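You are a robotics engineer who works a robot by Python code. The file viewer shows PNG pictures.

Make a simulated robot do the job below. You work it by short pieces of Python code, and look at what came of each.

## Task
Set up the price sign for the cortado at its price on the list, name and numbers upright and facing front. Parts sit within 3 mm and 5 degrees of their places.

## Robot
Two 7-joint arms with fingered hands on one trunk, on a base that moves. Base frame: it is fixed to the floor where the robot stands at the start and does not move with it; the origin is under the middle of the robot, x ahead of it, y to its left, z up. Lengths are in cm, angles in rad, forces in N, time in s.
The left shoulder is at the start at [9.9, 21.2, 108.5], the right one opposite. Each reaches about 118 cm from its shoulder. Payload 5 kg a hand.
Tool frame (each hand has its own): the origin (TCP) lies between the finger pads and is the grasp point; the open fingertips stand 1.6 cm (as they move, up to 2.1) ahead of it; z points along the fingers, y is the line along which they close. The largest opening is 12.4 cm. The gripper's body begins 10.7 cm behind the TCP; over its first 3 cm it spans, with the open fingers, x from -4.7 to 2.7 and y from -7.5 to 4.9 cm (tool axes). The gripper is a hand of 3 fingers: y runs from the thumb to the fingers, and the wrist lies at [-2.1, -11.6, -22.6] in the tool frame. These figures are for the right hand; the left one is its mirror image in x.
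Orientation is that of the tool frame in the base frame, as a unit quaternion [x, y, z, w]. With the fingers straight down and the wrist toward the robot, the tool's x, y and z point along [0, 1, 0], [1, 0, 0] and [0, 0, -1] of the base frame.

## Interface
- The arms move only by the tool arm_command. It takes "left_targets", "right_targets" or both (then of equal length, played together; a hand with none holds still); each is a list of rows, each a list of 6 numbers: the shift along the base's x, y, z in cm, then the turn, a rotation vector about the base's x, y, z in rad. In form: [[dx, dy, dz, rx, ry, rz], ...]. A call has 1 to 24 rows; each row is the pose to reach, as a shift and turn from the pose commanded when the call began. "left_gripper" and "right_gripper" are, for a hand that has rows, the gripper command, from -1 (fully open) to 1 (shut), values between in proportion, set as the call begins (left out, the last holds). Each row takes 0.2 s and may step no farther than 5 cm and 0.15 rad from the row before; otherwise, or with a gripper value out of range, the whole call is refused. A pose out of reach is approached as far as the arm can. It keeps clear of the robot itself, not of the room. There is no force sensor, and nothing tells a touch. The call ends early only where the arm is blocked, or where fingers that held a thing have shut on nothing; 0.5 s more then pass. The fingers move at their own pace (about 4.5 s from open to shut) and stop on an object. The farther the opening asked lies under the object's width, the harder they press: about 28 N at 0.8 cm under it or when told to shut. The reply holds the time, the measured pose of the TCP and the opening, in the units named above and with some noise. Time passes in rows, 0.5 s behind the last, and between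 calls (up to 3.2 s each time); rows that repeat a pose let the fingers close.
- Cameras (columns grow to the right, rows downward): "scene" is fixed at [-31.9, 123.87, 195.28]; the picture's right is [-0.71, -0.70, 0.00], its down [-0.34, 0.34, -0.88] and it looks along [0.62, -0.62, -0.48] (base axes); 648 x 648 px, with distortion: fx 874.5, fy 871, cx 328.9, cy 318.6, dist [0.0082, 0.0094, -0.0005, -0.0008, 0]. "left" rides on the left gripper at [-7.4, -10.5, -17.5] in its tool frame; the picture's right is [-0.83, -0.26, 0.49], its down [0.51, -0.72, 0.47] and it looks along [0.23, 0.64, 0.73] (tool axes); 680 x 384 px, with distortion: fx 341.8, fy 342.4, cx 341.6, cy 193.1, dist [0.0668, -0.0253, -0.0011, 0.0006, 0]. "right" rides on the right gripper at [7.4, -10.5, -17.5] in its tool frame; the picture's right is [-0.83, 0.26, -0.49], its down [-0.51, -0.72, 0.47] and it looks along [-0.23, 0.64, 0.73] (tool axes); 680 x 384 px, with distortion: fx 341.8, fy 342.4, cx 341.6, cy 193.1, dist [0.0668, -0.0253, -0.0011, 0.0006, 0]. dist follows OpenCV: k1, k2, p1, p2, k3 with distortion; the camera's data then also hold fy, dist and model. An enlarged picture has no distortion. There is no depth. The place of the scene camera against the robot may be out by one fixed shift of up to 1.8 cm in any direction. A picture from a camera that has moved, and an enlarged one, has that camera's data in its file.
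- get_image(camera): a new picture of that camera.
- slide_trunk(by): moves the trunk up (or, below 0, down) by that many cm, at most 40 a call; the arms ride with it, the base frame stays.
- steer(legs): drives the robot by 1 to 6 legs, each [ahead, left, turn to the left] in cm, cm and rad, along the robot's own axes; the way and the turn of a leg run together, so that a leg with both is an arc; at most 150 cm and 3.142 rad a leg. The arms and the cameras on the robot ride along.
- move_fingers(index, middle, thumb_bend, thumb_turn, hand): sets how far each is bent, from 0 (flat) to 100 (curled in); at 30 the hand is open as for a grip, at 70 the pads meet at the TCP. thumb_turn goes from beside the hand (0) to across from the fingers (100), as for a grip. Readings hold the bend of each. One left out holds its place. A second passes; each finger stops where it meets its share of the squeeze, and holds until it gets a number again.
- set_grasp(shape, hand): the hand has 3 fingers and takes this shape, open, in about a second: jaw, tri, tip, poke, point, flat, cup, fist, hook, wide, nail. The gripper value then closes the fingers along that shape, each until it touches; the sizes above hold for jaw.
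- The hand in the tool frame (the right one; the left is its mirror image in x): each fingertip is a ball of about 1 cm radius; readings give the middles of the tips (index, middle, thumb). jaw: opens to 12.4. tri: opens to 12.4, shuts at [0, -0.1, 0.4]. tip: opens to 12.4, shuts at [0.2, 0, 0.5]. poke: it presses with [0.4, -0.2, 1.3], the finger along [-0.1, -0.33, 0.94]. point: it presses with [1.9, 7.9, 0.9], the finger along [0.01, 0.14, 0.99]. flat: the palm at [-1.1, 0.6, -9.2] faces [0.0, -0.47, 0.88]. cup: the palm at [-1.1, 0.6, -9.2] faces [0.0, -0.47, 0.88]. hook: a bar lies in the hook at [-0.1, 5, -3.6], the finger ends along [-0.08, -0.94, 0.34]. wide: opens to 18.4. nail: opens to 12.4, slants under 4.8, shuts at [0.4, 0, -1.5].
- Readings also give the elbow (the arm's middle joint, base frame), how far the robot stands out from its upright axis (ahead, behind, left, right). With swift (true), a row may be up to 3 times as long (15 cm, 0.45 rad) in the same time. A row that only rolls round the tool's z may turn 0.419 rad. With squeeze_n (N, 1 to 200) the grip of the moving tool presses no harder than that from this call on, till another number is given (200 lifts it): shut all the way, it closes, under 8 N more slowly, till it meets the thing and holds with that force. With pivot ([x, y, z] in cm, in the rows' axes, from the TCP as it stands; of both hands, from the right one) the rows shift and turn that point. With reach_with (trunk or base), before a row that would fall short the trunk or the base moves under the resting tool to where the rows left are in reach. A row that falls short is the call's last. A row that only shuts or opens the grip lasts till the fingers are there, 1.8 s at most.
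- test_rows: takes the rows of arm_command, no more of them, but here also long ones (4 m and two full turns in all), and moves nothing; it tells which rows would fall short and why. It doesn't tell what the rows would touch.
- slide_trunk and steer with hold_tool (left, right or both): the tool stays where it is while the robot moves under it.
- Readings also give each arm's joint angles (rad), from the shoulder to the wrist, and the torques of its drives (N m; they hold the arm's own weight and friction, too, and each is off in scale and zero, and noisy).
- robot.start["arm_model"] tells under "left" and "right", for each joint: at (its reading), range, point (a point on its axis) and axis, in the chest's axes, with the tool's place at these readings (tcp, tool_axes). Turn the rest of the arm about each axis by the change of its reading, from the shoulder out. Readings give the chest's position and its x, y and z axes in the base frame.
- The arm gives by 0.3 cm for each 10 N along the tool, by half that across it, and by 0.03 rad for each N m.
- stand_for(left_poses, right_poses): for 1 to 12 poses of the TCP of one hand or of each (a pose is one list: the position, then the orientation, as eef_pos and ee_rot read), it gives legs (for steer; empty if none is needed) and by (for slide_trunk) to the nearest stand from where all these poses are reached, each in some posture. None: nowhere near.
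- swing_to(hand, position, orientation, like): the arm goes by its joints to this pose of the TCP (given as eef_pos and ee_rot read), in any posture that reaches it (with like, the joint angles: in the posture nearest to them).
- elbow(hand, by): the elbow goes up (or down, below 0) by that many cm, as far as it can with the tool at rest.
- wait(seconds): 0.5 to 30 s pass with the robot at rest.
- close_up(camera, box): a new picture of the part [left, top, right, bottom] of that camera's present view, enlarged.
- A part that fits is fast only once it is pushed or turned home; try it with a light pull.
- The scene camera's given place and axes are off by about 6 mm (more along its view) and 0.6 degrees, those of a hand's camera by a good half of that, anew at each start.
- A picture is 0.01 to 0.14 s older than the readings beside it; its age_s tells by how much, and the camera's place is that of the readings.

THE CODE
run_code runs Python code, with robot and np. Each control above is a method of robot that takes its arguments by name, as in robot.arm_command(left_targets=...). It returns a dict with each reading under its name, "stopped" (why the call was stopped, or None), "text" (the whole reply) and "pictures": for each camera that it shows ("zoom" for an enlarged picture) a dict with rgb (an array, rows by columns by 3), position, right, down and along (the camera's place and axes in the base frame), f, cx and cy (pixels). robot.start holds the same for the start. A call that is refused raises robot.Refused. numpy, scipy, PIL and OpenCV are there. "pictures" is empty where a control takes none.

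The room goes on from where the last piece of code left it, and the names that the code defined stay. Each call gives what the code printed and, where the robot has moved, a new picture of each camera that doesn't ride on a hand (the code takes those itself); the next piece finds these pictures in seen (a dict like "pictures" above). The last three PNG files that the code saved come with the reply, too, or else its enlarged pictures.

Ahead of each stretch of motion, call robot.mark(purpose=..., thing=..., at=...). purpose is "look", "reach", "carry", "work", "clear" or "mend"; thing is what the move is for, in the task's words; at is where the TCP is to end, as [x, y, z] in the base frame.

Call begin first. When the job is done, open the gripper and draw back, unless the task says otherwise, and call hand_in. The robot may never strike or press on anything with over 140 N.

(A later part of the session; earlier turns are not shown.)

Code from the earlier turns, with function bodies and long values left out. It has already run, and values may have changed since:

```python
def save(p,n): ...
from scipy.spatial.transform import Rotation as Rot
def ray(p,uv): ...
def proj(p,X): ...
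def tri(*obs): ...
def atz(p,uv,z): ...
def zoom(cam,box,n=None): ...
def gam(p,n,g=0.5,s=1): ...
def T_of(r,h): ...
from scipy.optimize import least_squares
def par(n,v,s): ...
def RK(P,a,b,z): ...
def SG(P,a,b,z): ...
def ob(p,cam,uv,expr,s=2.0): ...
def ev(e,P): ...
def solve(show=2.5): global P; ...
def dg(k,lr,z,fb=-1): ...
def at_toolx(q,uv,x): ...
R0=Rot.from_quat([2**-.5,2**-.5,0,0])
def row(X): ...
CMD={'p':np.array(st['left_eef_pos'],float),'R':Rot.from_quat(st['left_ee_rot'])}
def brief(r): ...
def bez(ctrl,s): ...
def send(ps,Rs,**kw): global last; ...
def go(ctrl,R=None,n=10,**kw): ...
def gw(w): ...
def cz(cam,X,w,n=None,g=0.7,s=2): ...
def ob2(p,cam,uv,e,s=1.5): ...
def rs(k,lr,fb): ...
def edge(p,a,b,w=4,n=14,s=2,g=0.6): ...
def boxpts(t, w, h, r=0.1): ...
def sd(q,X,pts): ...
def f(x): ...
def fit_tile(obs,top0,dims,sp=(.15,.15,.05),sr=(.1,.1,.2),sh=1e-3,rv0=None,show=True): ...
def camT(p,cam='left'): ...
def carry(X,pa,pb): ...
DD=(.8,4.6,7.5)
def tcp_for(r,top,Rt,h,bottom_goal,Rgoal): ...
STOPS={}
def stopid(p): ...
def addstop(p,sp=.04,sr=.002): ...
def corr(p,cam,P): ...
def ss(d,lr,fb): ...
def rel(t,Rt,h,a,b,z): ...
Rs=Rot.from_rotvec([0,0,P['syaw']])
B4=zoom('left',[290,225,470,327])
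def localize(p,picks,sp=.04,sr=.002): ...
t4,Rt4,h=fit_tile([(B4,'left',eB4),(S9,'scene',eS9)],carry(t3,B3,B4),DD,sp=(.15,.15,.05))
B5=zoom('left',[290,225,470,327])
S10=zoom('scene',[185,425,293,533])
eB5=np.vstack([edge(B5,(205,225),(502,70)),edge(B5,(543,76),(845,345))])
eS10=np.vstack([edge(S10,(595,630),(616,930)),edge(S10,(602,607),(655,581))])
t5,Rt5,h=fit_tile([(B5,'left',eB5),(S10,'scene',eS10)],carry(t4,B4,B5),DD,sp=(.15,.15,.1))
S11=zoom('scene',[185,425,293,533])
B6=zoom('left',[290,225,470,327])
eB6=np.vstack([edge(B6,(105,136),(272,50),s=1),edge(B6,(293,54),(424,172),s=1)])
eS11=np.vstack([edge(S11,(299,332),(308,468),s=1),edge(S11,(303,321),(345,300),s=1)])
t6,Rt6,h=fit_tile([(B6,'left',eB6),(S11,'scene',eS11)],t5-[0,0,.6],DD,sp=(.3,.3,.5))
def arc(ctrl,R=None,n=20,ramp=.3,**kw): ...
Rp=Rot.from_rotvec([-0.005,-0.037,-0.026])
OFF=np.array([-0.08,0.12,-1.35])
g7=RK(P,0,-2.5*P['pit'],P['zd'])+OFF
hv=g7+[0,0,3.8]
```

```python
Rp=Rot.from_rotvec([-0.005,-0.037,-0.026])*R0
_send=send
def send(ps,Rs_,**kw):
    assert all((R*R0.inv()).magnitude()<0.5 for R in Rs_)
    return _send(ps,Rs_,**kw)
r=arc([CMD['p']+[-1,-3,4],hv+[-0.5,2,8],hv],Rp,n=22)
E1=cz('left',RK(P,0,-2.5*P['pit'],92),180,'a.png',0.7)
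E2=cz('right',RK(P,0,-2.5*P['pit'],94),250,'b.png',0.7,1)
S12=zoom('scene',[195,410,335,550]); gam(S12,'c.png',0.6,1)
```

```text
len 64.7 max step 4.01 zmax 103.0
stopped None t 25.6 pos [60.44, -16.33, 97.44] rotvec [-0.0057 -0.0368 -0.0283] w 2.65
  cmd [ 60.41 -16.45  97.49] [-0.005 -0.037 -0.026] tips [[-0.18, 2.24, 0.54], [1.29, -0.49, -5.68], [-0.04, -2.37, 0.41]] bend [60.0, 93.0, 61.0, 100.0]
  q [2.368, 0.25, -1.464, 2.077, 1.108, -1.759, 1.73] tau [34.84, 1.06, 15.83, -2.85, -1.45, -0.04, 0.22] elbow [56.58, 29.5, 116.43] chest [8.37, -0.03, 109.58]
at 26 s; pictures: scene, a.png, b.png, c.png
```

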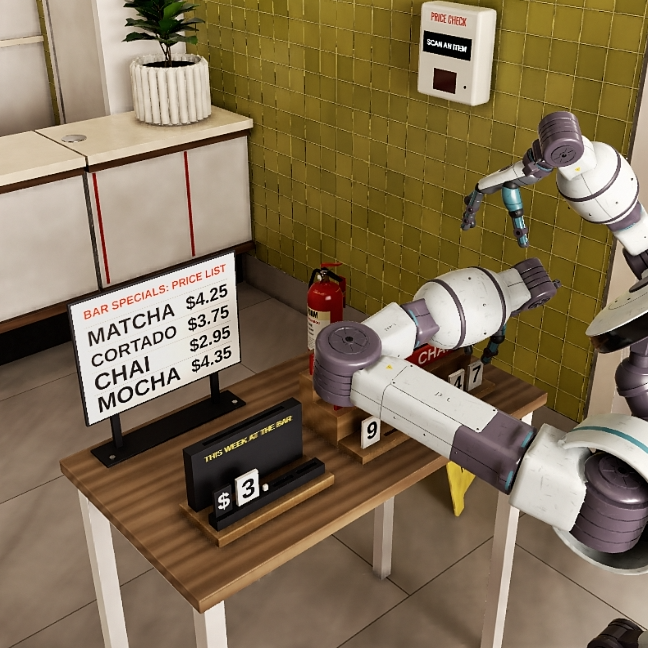

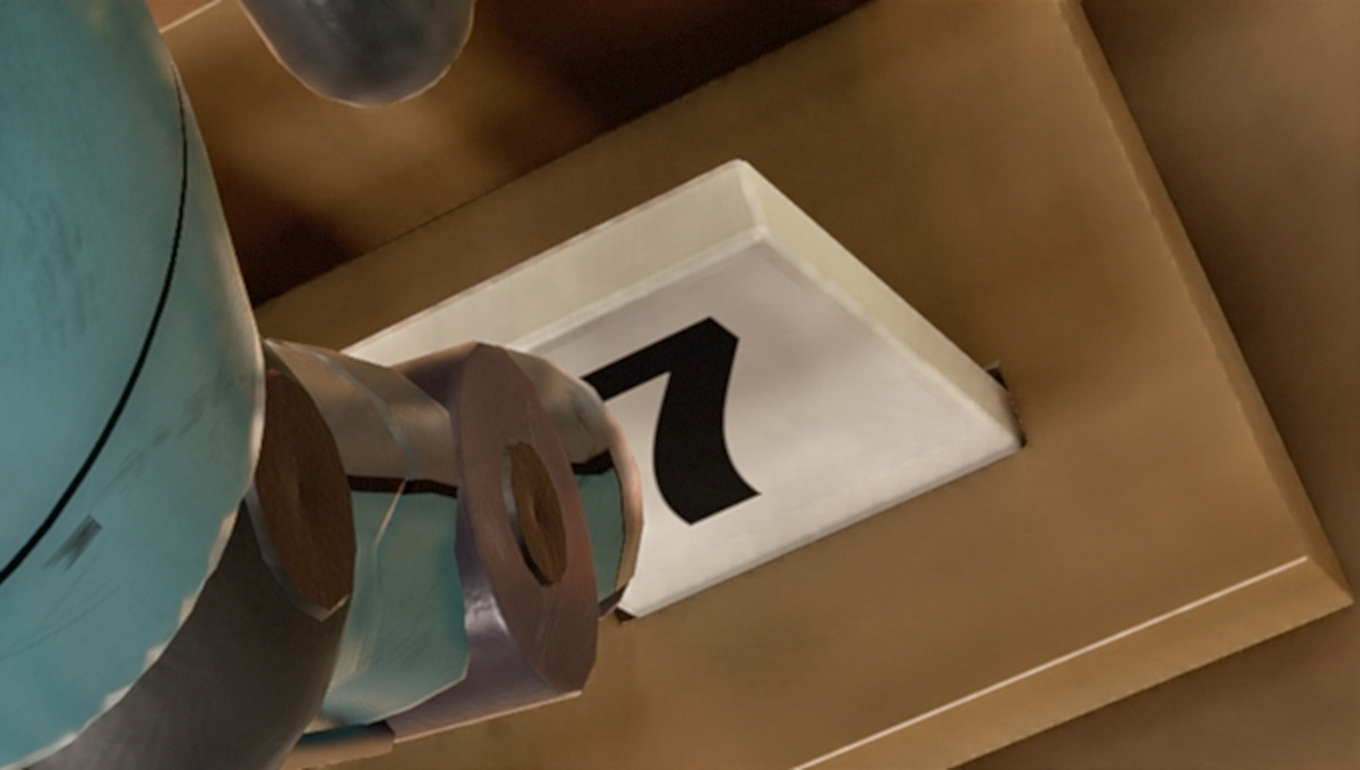

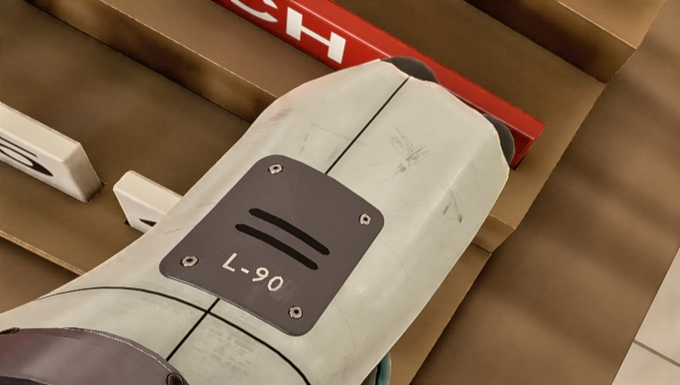

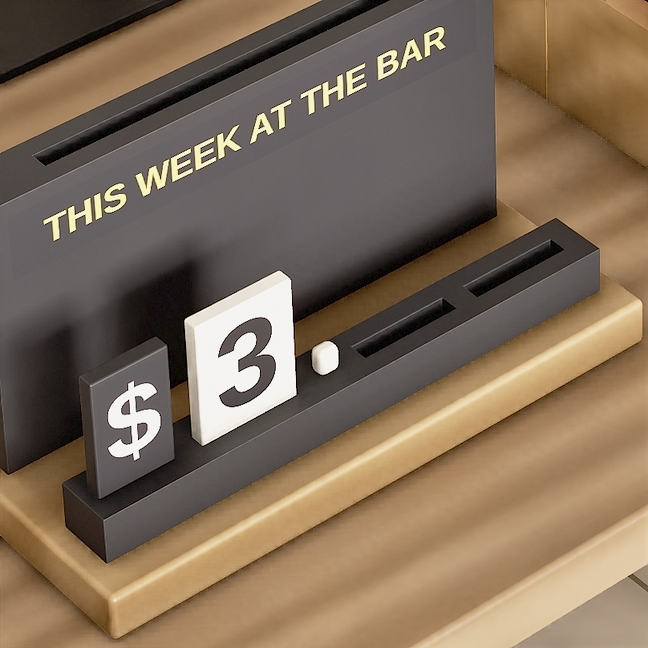

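```python
eE1=np.vstack([edge(E1,(355,345),(720,165)),edge(E1,(757,171),(980,366))])
top7=RK(P,0,-2.5*P['pit'],P['zd'])
u1,Ru1,_=fit_tile([(E1,'left',eE1)],top7,DD,sp=(.3,.3,.02),sr=(.01,.02,.03)); print(top7)
# where the tile top lay in the camera frame while the 3 was held
want=carry(t4,B4,E1); dlt=u1-want; print('shift',dlt)
assert np.abs(dlt[:2]).max()<.5 and -4.3<dlt[2]<-3.3
g=CMD['p']+dlt+[0,0,.05]
r=go([g],n=6)
r=send([g],[CMD['R']],left_gripper=1,squeeze_n=10)
E3=zoom('left',[290,225,470,327]); gam(E3,'a.png',0.7,2)
```

```text
top [ 60.472 -16.443  95.042] rv [-0.0001 -0.0002 -0.0721] h 7.5 sd [0.013 0.008 0.02  0.007 0.015 0.005 0.001] rms px 0.06
[ 60.48617634 -16.57440526  95.04167708]
shift [-0.1177835   0.18381377 -3.84236913]
stopped None t 27.2 pos [60.33, -16.16, 93.5] rotvec [-0.0042 -0.0354 -0.0283] w 2.65
  cmd [ 60.29 -16.27  93.7 ] [-0.005 -0.037 -0.026] tips [[-0.18, 2.24, 0.54], [1.29, -0.49, -5.68], [-0.04, -2.37, 0.41]] bend [60.0, 93.0, 61.0, 100.0]
  q [2.327, 0.255, -1.517, 2.101, 1.047, -1.737, 1.761] tau [34.58, 1.9, 16.62, -2.74, -1.28, -0.1, 0.08] elbow [56.63, 29.62, 114.12] chest [8.22, 0.09, 109.57]
stopped None t 29.0 pos [60.32, -16.17, 93.51] rotvec [-0.0057 -0.0396 -0.0283] w 0.35
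  cmd [ 60.29 -16.27  93.7 ] [-0.005 -0.037 -0.026] tips [[-0.34, 0.97, 0.57], [1.34, -0.49, -6.37], [-0.15, -1.41, 0.21]] bend [68.0, 97.0, 68.0, 100.0]
  q [2.327, 0.255, -1.517, 2.101, 1.047, -1.737, 1.761] tau [36.31, 0.38, 16.07, -1.74, -1.08, -0.04, 0.16] elbow [56.63, 29.62, 114.12] chest [8.21, 0.08, 109.57]
at 29 s; pictures: scene, a.png
```

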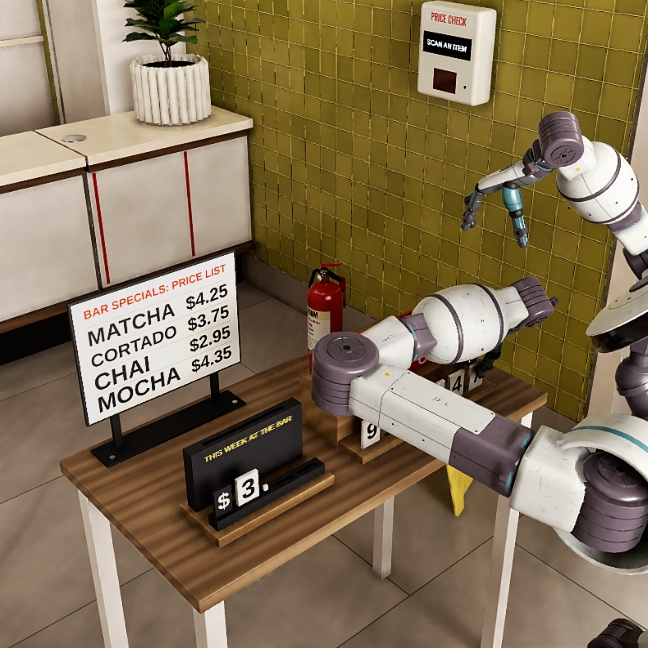

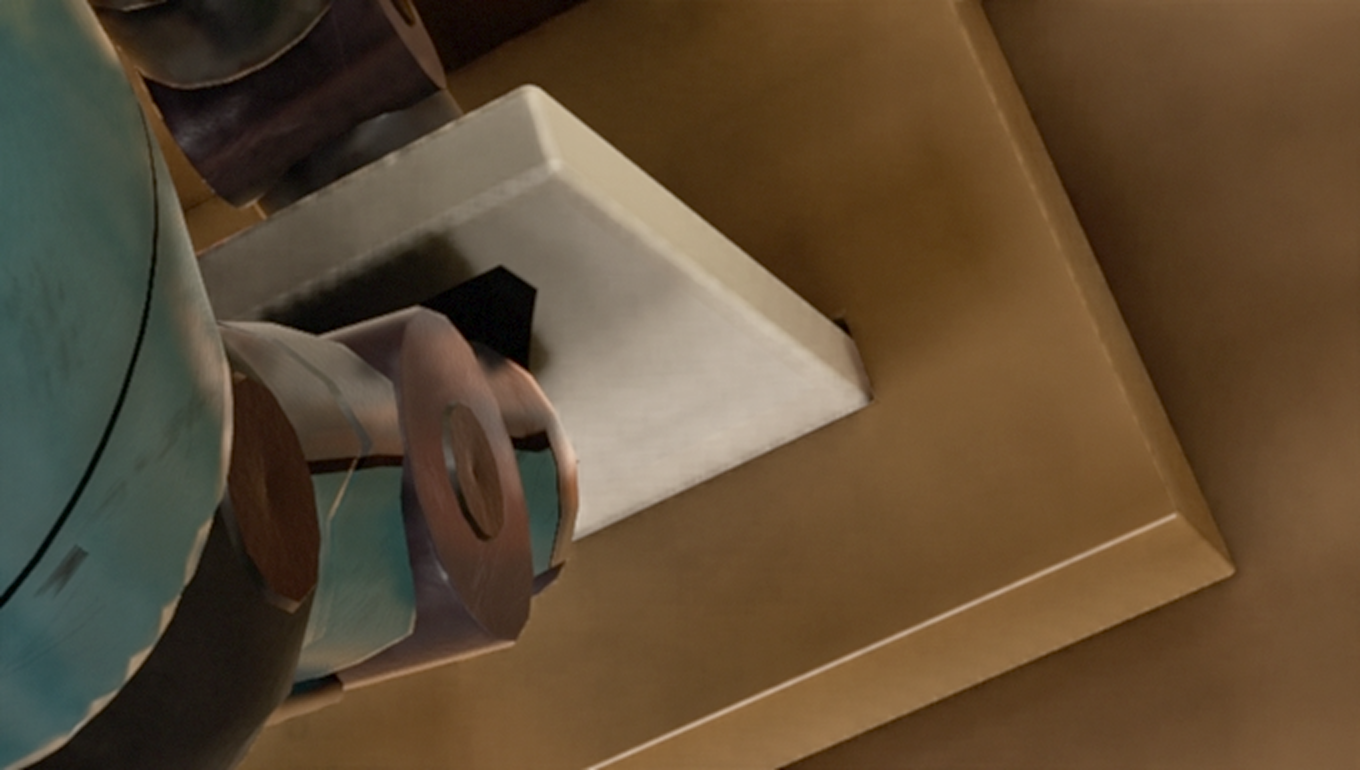

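```python
eE3=np.vstack([edge(E3,(210,248),(508,91)),edge(E3,(548,96),(835,323))])
u2,Ru2,_=fit_tile([(E3,'left',eE3)],u1,DD,sp=(.3,.3,.02),sr=(.02,.04,.04))
pg,_=tcp_for(last,u2,Rs,7.5,SG(P,P['ra'],P['d2'],P['zr']+1.5),Rs); print(pg)
robot.mark(purpose='carry',thing='number 7',at=[float(v) for v in pg-[0,0,3.2]])
r=go([CMD['p']+[0,0,8.8]],n=9)
r=arc([CMD['p']+[0,6,1.5],pg+[-1,-2,6],pg+[0,0,.1]],n=20)
E4=zoom('left',[290,225,470,327]); gam(E4,'a.png',0.5,2)
E5=zoom('left',[400,200,580,302]); gam(E5,'c.png',0.45,2)
S13=zoom('scene',[215,410,323,518]); gam(S13,'b.png',0.5,1)
```

```text
top [ 60.051 -16.334  95.041] rv [-0.0163 -0.0365 -0.0891] h 7.5 sd [0.017 0.01  0.02  0.014 0.027 0.011 0.001] rms px 0.08
[64.57720484 38.38747323 98.81326659]
stopped None t 31.3 pos [60.27, -16.25, 102.43] rotvec [-0.0057 -0.0368 -0.0283] w 0.3
  cmd [ 60.29 -16.27 102.5 ] [-0.005 -0.037 -0.026] tips [[-0.45, 0.91, 0.47], [1.31, -0.31, -7.05], [0.02, -1.37, 0.25]] bend [68.0, 100.0, 68.0, 100.0]
  q [2.47, 0.258, -1.454, 2.051, 1.211, -1.737, 1.716] tau [34.89, 0.93, 14.46, -2.99, -1.26, 0.08, 0.15] elbow [54.99, 29.9, 121.58] chest [8.34, -0.05, 109.9]
len 55.8 max step 3.8 zmax 103.6
stopped None t 35.6 pos [64.63, 38.4, 98.82] rotvec [-0.0057 -0.0368 -0.0297] w 0.29
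  cmd [64.58 38.39 98.91] [-0.005 -0.037 -0.026] tips [[-0.37, 1.01, 0.46], [1.31, -0.31, -7.05], [-0.13, -1.32, 0.34]] bend [68.0, 100.0, 68.0, 100.0]
  q [2.292, 1.45, -1.363, 2.197, 1.3, -1.292, 0.754] tau [19.34, -3.16, 13.92, -1.29, -0.76, 0.93, 0.21] elbow [19.21, 68.36, 109.92] chest [8.3, -0.02, 109.79]
at 36 s; pictures: scene, a.png, c.png, b.png
```

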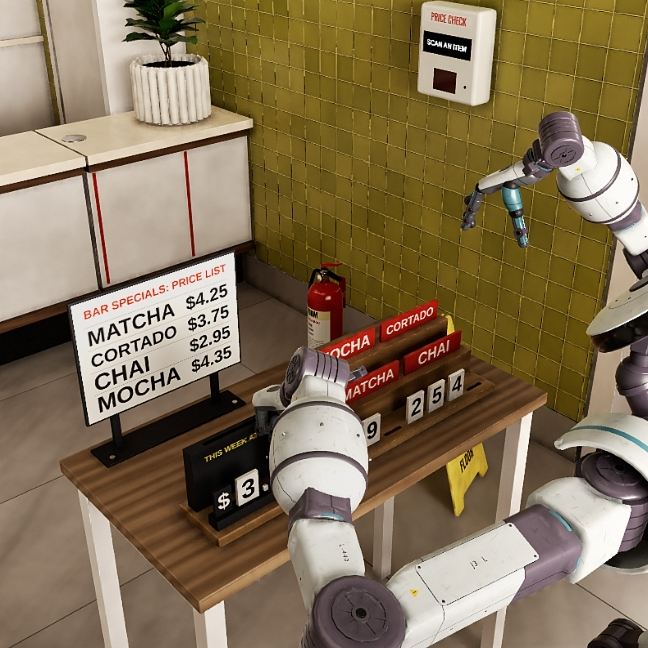

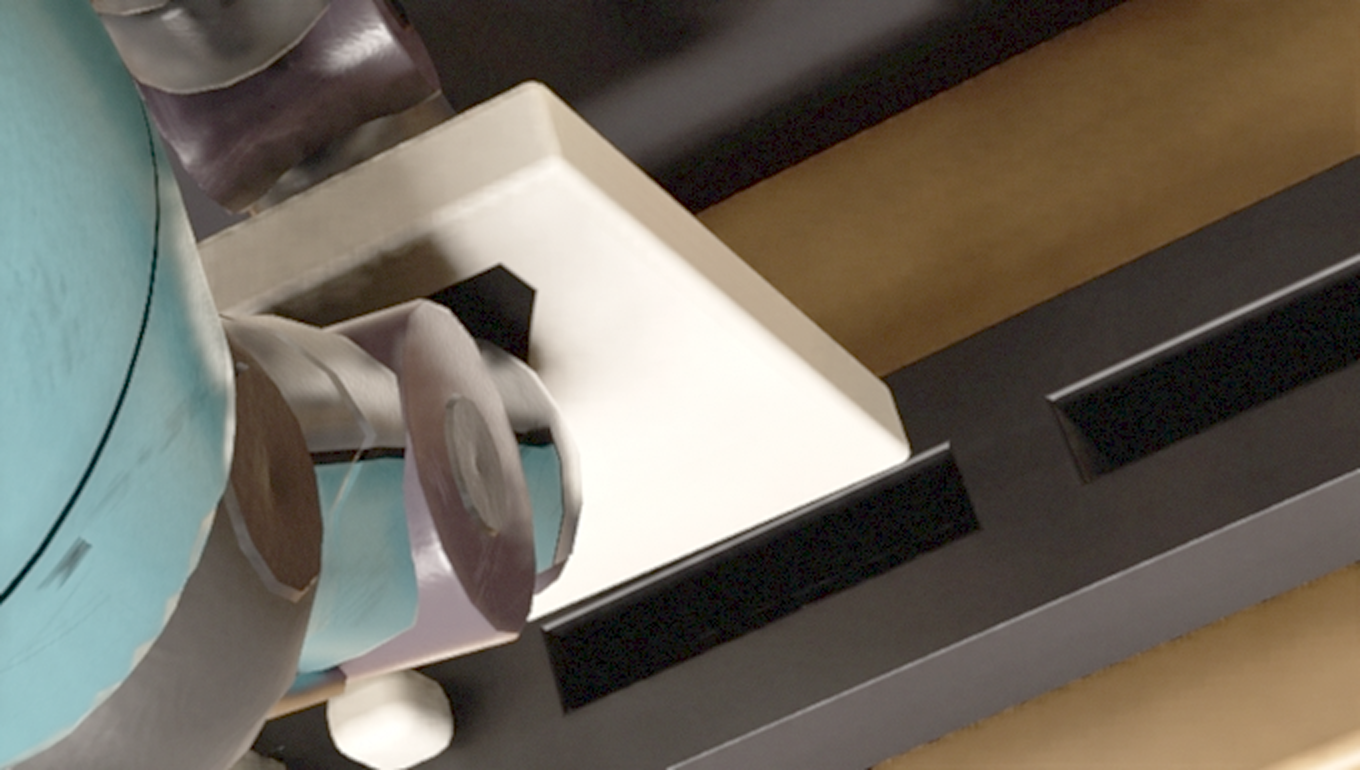

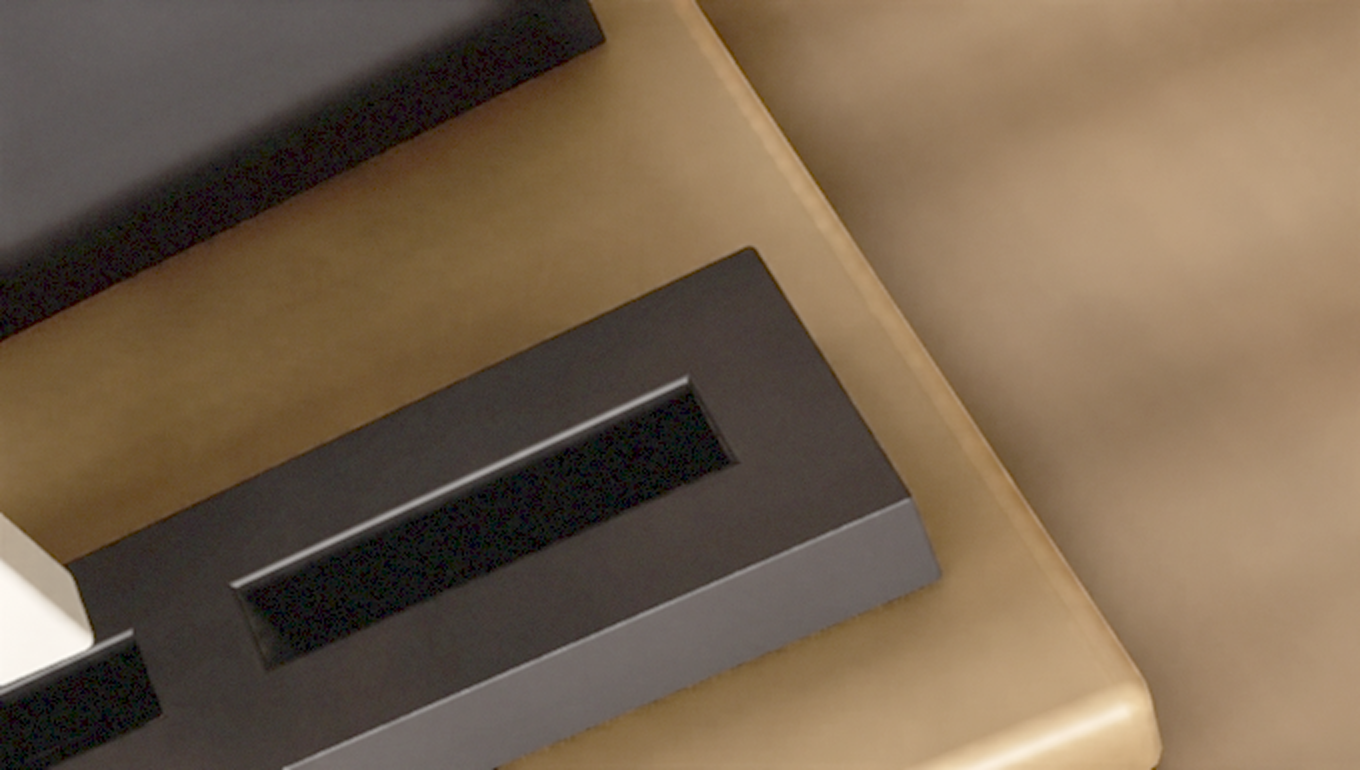

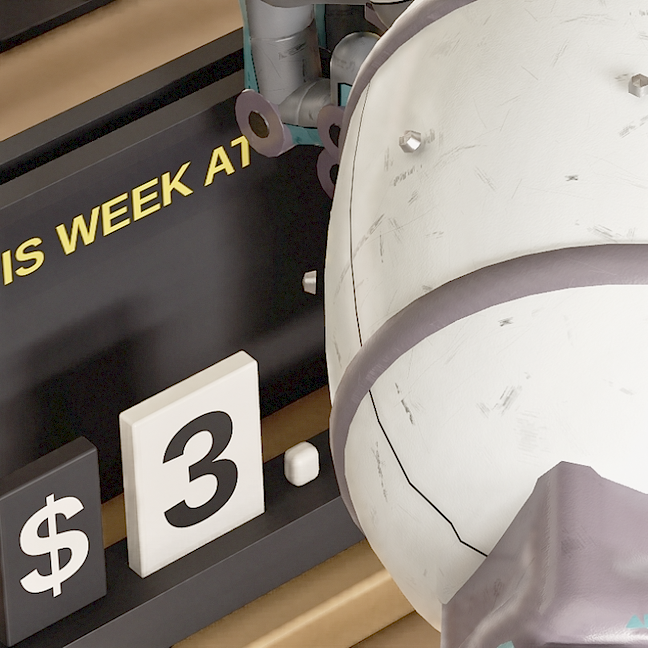

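```python
def localize(groups,sp=.08,sr=.0025):
    p0_=groups[0][0]; addstop(p0_); n=STOPS[stopid(p0_)]; ks=[f'{n}{c}{i}' for c in 'pr' for i in range(3)]; sg=np.array([sp]*3+[sr]*3)
    G=[(p,np.array([ev(e,P) for uv,e in pk]),(np.array([uv for uv,e in pk])-.5)/2) for p,pk in groups]
    assert all(stopid(p)==stopid(p0_) for p,_,_ in G)
    def f(x):
        P.update(zip(ks,x)); return np.r_[np.concatenate([(proj(corr(p,'left',P),X)-U).ravel() for p,X,U in G])/.8,x/sg]
    print('before',f(np.zeros(6))[:-6].round(1))
    s=least_squares(f,np.zeros(6),x_scale=sg); print('after',f(s.x)[:-6].round(1),s.x.round(4))
localize([(E4,[((541,627),ss('d2',1,1)),((949,444),ss('d2',-1,1)),((983,528),ss('d2',-1,-1)),((564,714),ss('d2',1,-1)),((1046,399),ss('d3',1,1)),((1085,485),ss('d3',1,-1))]),
 (E5,[((688,377),ss('d3',-1,1)),((739,461),ss('d3',-1,-1)),((753,244),'S(ra+rt,-rl,zr)'),((911,495),'S(ra-rt,-rl,zr)'),((942,577),'S(ra-rt,-rl,zb)'),((607,40),'S(-bt,-bw,zb)')])])
localize([(E3,[((844,314),rs(-2.5,-1,1)),((876,400),rs(-2.5,-1,-1)),((1177,514),'R(s1,-rw,z1)'),((1237,572),'R(s1,-rw,zt)')])])
u2,Ru2,_=fit_tile([(E3,'left',eE3)],u1,DD,sp=(.3,.3,.02),sr=(.02,.04,.04))
eE4=np.vstack([edge(E4,(208,239),(512,88)),edge(E4,(552,92),(875,374)),edge(E4,(892,396),(906,440),n=5),edge(E4,(892,464),(545,615),w=3)])
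print(carry(u2,E3,E4))
u3,Ru3,h=fit_tile([(E4,'left',eE4)],carry(u2,E3,E4),DD,sp=(.15,.15,.04)); d=rel(u3,Ru3,h,P['ra'],P['d2'],P['zr'])
```

```text
before [ 6.   1.4  7.  -0.3  6.2 -0.5  5.4 -0.6  7.9 -0.   5.6 -1.6  9.3  0.2
  7.8 -0.6  8.6 -0.  10.3  1.3  9.8  0.8  7.6 -0.9]
after [ 0.4  1.6  0.3 -0.1 -0.6 -0.6 -0.2 -0.5  0.9  0.1 -1.5 -1.7  0.7  0.4
 -0.9 -0.7 -0.2  0.4  0.8  1.   0.7  0.2 -0.2 -0.1] [ 0.0397 -0.0203 -0.0709  0.0004  0.0022  0.0011]
before [ 10.  -12.6  10.9 -11.4  10.7 -11.1   6.7 -12. ]
after [ 0.4 -1.3  1.2  0.2  1.1  1.  -2.4 -0.2] [ 0.1162 -0.0754  0.054   0.0035  0.0018  0.0012]
top [ 60.121 -16.532  95.041] rv [-0.0169 -0.0397 -0.092 ] h 7.5 sd [0.017 0.009 0.02  0.014 0.027 0.011 0.001] rms px 0.08
[ 64.35972503  38.17486258 100.33277082]
top [ 64.418  38.155 100.334] rv [ 0.0022 -0.0176 -0.0969] h 7.5 sd [0.028 0.012 0.039 0.001 0.002 0.002 0.001] rms px 0.12
bottom rel slot [ 0.246 -0.041  1.492] rot [ 0.0028 -0.0175 -0.0245]
at 36 s; pictures: none, as the robot has not moved
```

```python
def step_to(pic,top,Rt,h,goal,Rgoal):
    """commanded pose that moves the held part (seen in pic) to the goal; uses the camera's localized pose"""
    c,Rc=camT(pic); k=stopid(pic); n=STOPS.pop(k,None); c0,Rc0=camT(pic)
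    if n: STOPS[k]=n
    p=c+(Rc*Rc0.inv()).apply(np.array(last['left_eef_pos'])-c0)
    bot=top+Rt.apply([0,0,-h]); D=Rgoal*Rt.inv()
    return CMD['p']+(goal+D.apply(p-bot)-p), D*CMD['R']
pg,Rh=step_to(E4,u3,Ru3,7.5,SG(P,P['ra'],P['d2'],P['zr']+0.35),Rs); print(pg-CMD['p'])
r=go([pg],Rh,n=6)
E6=zoom('left',[290,225,470,327]); gam(E6,'a.png',0.5,2)
E7=zoom('left',[400,190,580,292]); gam(E7,'c.png',0.45,2)
```

```text
[-0.139572    0.07000991 -1.14343699]
stopped None t 37.0 pos [64.53, 38.33, 97.74] rotvec [-0.0071 -0.024   0.    ] w 0.29
  cmd [64.44 38.46 97.77] [-0.0064 -0.0194 -0.0015] tips [[-0.37, 1.01, 0.46], [1.31, -0.31, -7.05], [-0.13, -1.32, 0.34]] bend [68.0, 100.0, 68.0, 100.0]
  q [2.274, 1.449, -1.368, 2.204, 1.281, -1.299, 0.791] tau [19.05, -2.4, 14.99, -1.19, -0.75, 0.71, 0.27] elbow [18.95, 68.13, 110.05] chest [8.29, -0.01, 109.79]
at 37 s; pictures: scene, a.png, c.png
```

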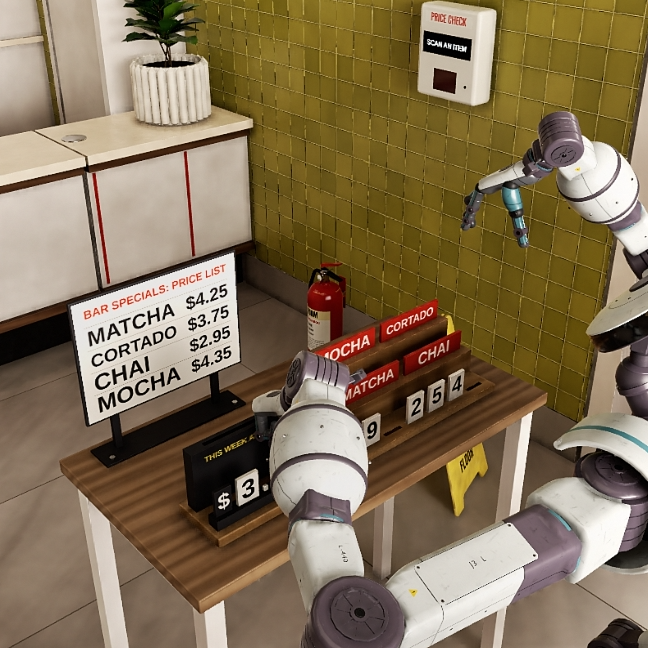

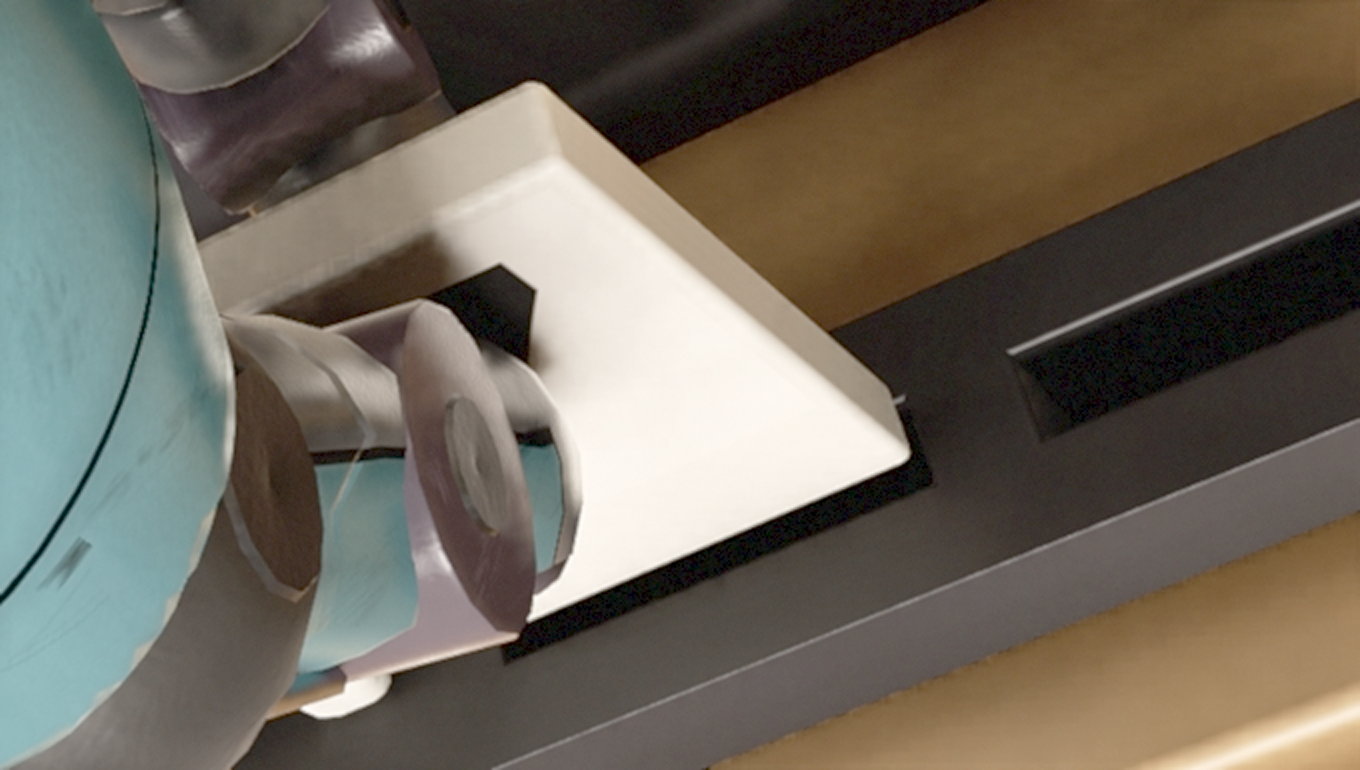

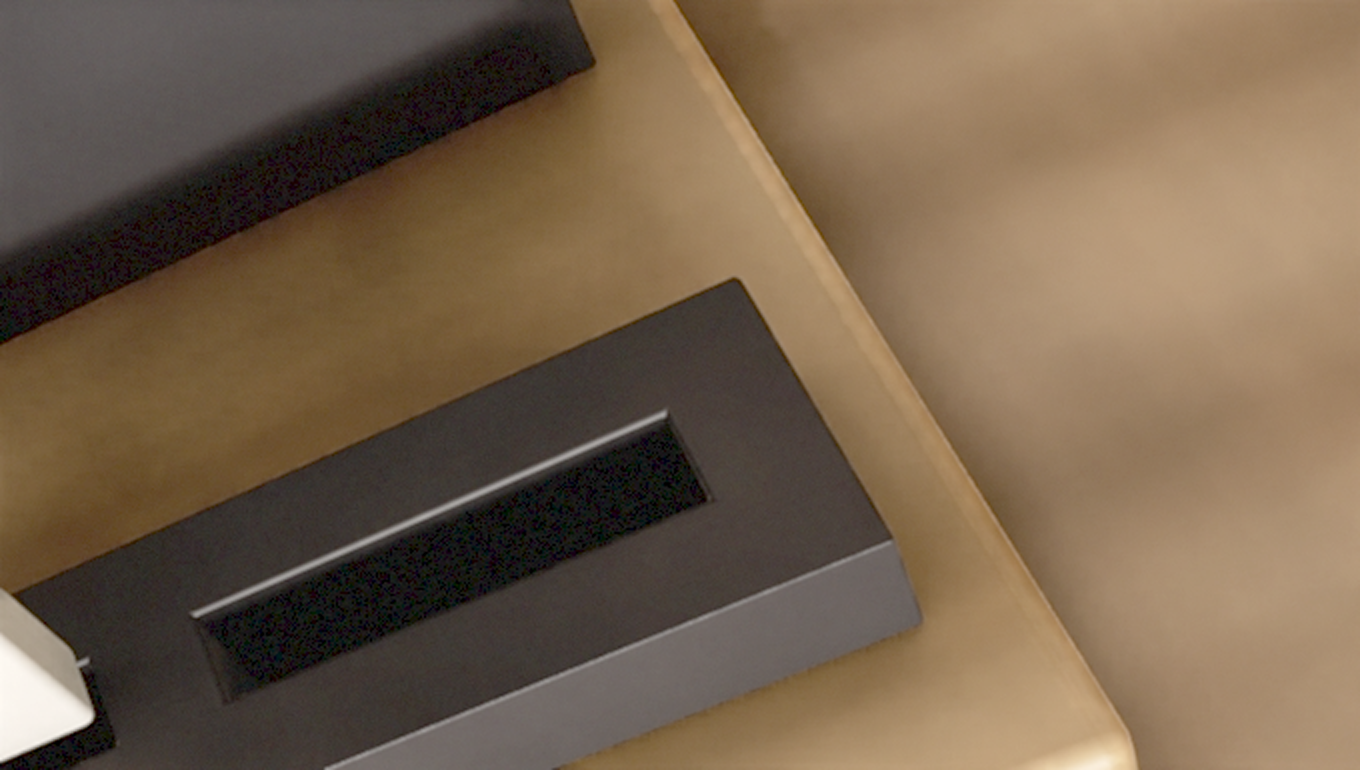

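```python
localize([(E6,[((905,397),ss('d2',-1,1)),((935,484),ss('d2',-1,-1)),((504,664),ss('d2',1,-1)),((1007,352),ss('d3',1,1)),((1042,442),ss('d3',1,-1))]),
 (E7,[((667,411),ss('d3',-1,1)),((715,500),ss('d3',-1,-1)),((738,277),'S(ra+rt,-rl,zr)'),((894,538),'S(ra-rt,-rl,zr)'),((924,624),'S(ra-rt,-rl,zb)'),((597,63),'S(-bt,-bw,zb)')])])
eE6=np.vstack([edge(E6,(208,239),(512,88)),edge(E6,(552,92),(875,374)),edge(E6,(892,396),(906,440),n=5),edge(E6,(892,466),(545,615),w=3)])
u4,Ru4,h=fit_tile([(E6,'left',eE6)],carry(u3,E4,E6),DD,sp=(.15,.15,.04)); d=rel(u4,Ru4,h,P['ra'],P['d2'],P['zr'])
```

```text
before [ 0.8  6.   1.   5.8 -0.4  4.6  0.8  7.2 -0.4  5.1  2.9  7.5  2.2  5.9
  2.9  6.3  2.7  9.   2.6  6.7  2.6  5.1]
after [ 0.   0.4  0.3 -0.2 -0.1 -0.5 -0.2  1.3 -1.3 -1.1  0.6  0.9 -0.  -1.1
  0.3 -0.2  0.1  1.4  0.2 -0.7 -0.  -0.1] [-0.0087  0.0604 -0.0566  0.0001  0.001   0.0027]
top [64.355 38.17  99.215] rv [-0.0005 -0.002  -0.0686] h 7.5 sd [0.027 0.012 0.039 0.001 0.002 0.002 0.001] rms px 0.13
bottom rel slot [ 0.066 -0.054  0.371] rot [-0.0004 -0.0021  0.0038]
at 37 s; pictures: none, as the robot has not moved
```

```python
r=go([CMD['p']+[-0.07,0.02,-0.1],CMD['p']+[-0.07,0.02,-1.0]],n=6)
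E8=zoom('left',[290,225,470,327]); gam(E8,'a.png',0.5,2)
```

```text
stopped None t 38.4 pos [64.31, 38.37, 96.68] rotvec [-0.0042 -0.0212  0.    ] w 0.27
  cmd [64.37 38.48 96.77] [-0.0064 -0.0194 -0.0015] tips [[-0.37, 1.01, 0.46], [1.31, -0.31, -7.05], [0.04, -1.3, 0.34]] bend [68.0, 100.0, 68.0, 100.0]
  q [2.258, 1.456, -1.375, 2.21, 1.265, -1.281, 0.796] tau [19.06, -1.63, 14.1, -1.28, -0.86, 0.81, 0.11] elbow [19.11, 68.29, 109.91] chest [8.3, -0.02, 109.79]
at 38 s; pictures: scene, a.png
```

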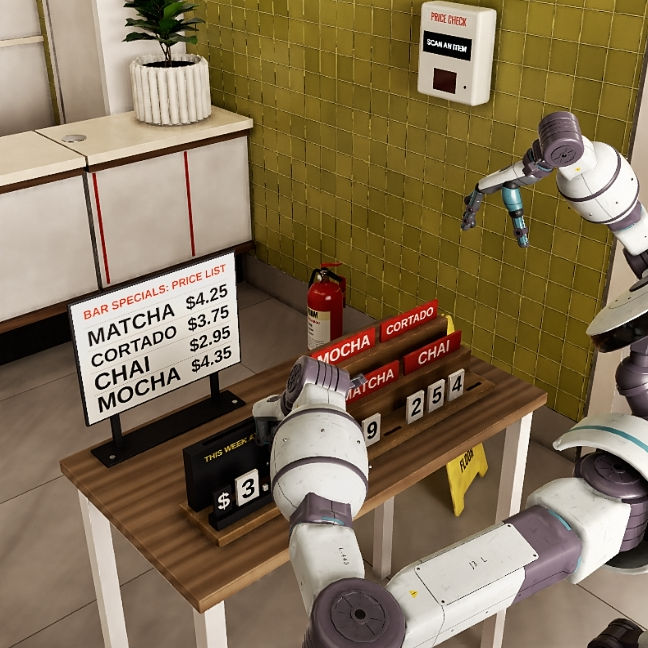

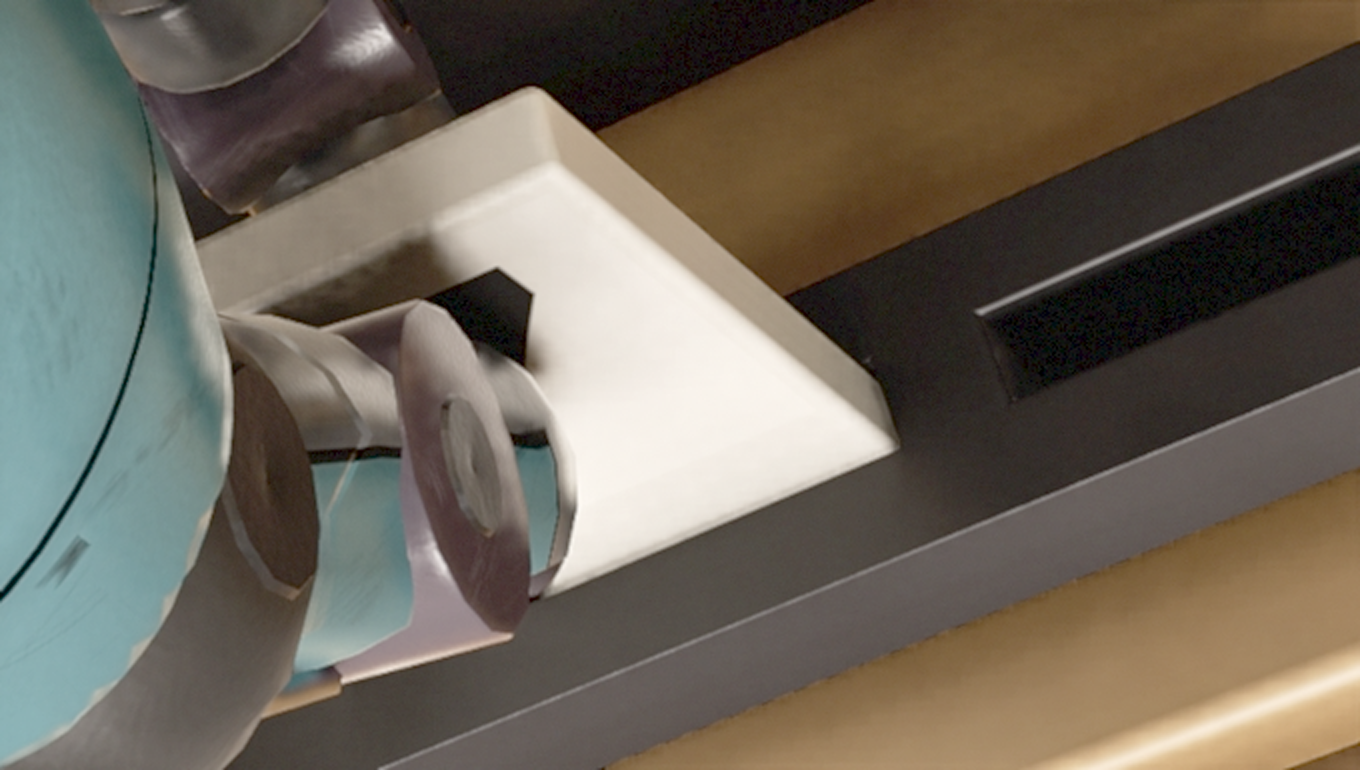

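```python
r=go([CMD['p']+[0.08,0.0,-1.12]],n=5)
E9=zoom('left',[290,225,470,327]); gam(E9,'a.png',0.5,1)
robot.mark(purpose='clear',thing='number 7',at=[float(v) for v in CMD['p']+[0,0,3.8]])
r=send([CMD['p']],[CMD['R']],left_gripper=gw(2.6))
E10=zoom('left',[290,225,470,327]); gam(E10,'b.png',0.5,1)
```

```text
stopped None t 39.7 pos [64.4, 38.45, 95.55] rotvec [-0.0071 -0.0212  0.    ] w 0.27
  cmd [64.45 38.48 95.65] [-0.0064 -0.0194 -0.0015] tips [[-0.37, 1.01, 0.46], [1.31, -0.31, -7.05], [0.04, -1.3, 0.34]] bend [68.0, 100.0, 68.0, 100.0]
  q [2.239, 1.459, -1.382, 2.215, 1.248, -1.264, 0.803] tau [19.24, -1.35, 15.93, -0.31, -0.72, 1.03, 0.26] elbow [18.6, 68.53, 109.58] chest [8.29, -0.02, 109.79]
stopped None t 41.5 pos [64.41, 38.45, 95.56] rotvec [-0.0071 -0.0212  0.    ] w 2.55
  cmd [64.45 38.48 95.65] [-0.0064 -0.0194 -0.0015] tips [[-0.19, 2.28, 0.45], [1.32, -0.65, -5.87], [-0.04, -2.38, 0.41]] bend [60.0, 94.0, 62.0, 100.0]
  q [2.239, 1.459, -1.382, 2.215, 1.248, -1.264, 0.803] tau [19.24, -2.04, 15.93, -2.01, -0.74, 0.85, 0.11] elbow [18.6, 68.53, 109.58] chest [8.29, -0.02, 109.79]
at 41 s; pictures: scene, a.png, b.png
```

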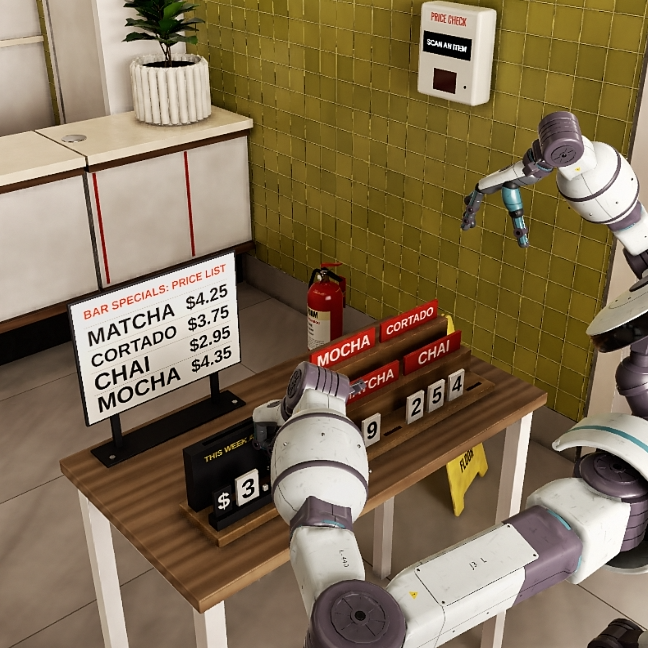

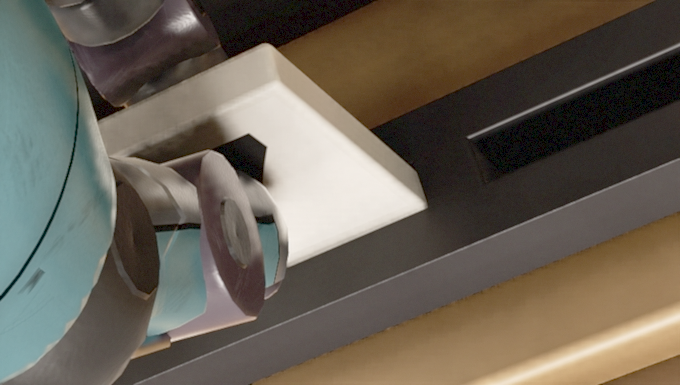

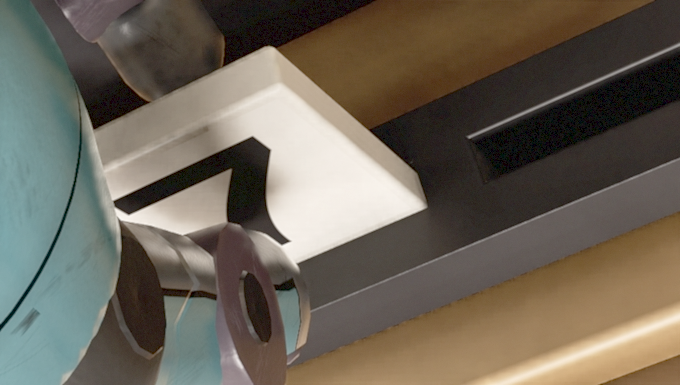

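```python
r=go([CMD['p']+[-0.05,0,3.8]],n=4)
Rp=Rot.from_rotvec([-0.005,-0.028,-0.015])*R0
top5=RK(P,0,-.5*P['pit'],P['zd']); g5=top5+[0.0,0.2,-1.35]; hv=g5+[0,0,3.8]
robot.mark(purpose='reach',thing='number 5',at=[float(v) for v in g5])
r=arc([CMD['p']+[-1,-3,3],hv+[-0.5,2,6],hv],Rp,n=16)
F1=zoom('left',[290,225,470,327]); gam(F1,'a.png',0.7,2)
S14=zoom('scene',[195,410,335,550]); gam(S14,'c.png',0.6,1)
```

```text
stopped None t 42.8 pos [64.21, 38.42, 99.45] rotvec [-0.0071 -0.0212  0.    ] w 2.55
  cmd [64.4  38.48 99.45] [-0.0064 -0.0194 -0.0015] tips [[-0.19, 2.28, 0.45], [1.32, -0.49, -5.66], [-0.04, -2.38, 0.41]] bend [60.0, 93.0, 62.0, 100.0]
  q [2.272, 1.443, -1.326, 2.196, 1.307, -1.33, 0.777] tau [19.24, -3.5, 15.86, -0.69, -0.62, 0.79, 0.09] elbow [19.7, 68.26, 109.95] chest [8.28, -0.02, 109.79]
len 43.5 max step 3.71 zmax 101.9
stopped None t 46.5 pos [61.38, -3.49, 97.46] rotvec [-0.0042 -0.024  -0.0141] w 2.55
  cmd [61.41 -3.57 97.49] [-0.005 -0.028 -0.015] tips [[-0.19, 2.28, 0.45], [1.32, -0.49, -5.66], [-0.04, -2.38, 0.41]] bend [60.0, 93.0, 62.0, 100.0]
  q [2.382, 0.546, -1.473, 2.243, 1.141, -1.686, 1.639] tau [33.05, -0.78, 14.78, -2.83, -1.34, 0.06, 0.09] elbow [52.03, 42.89, 116.54] chest [8.37, 0.03, 109.69]
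at 47 s; pictures: scene, a.png, c.png
```

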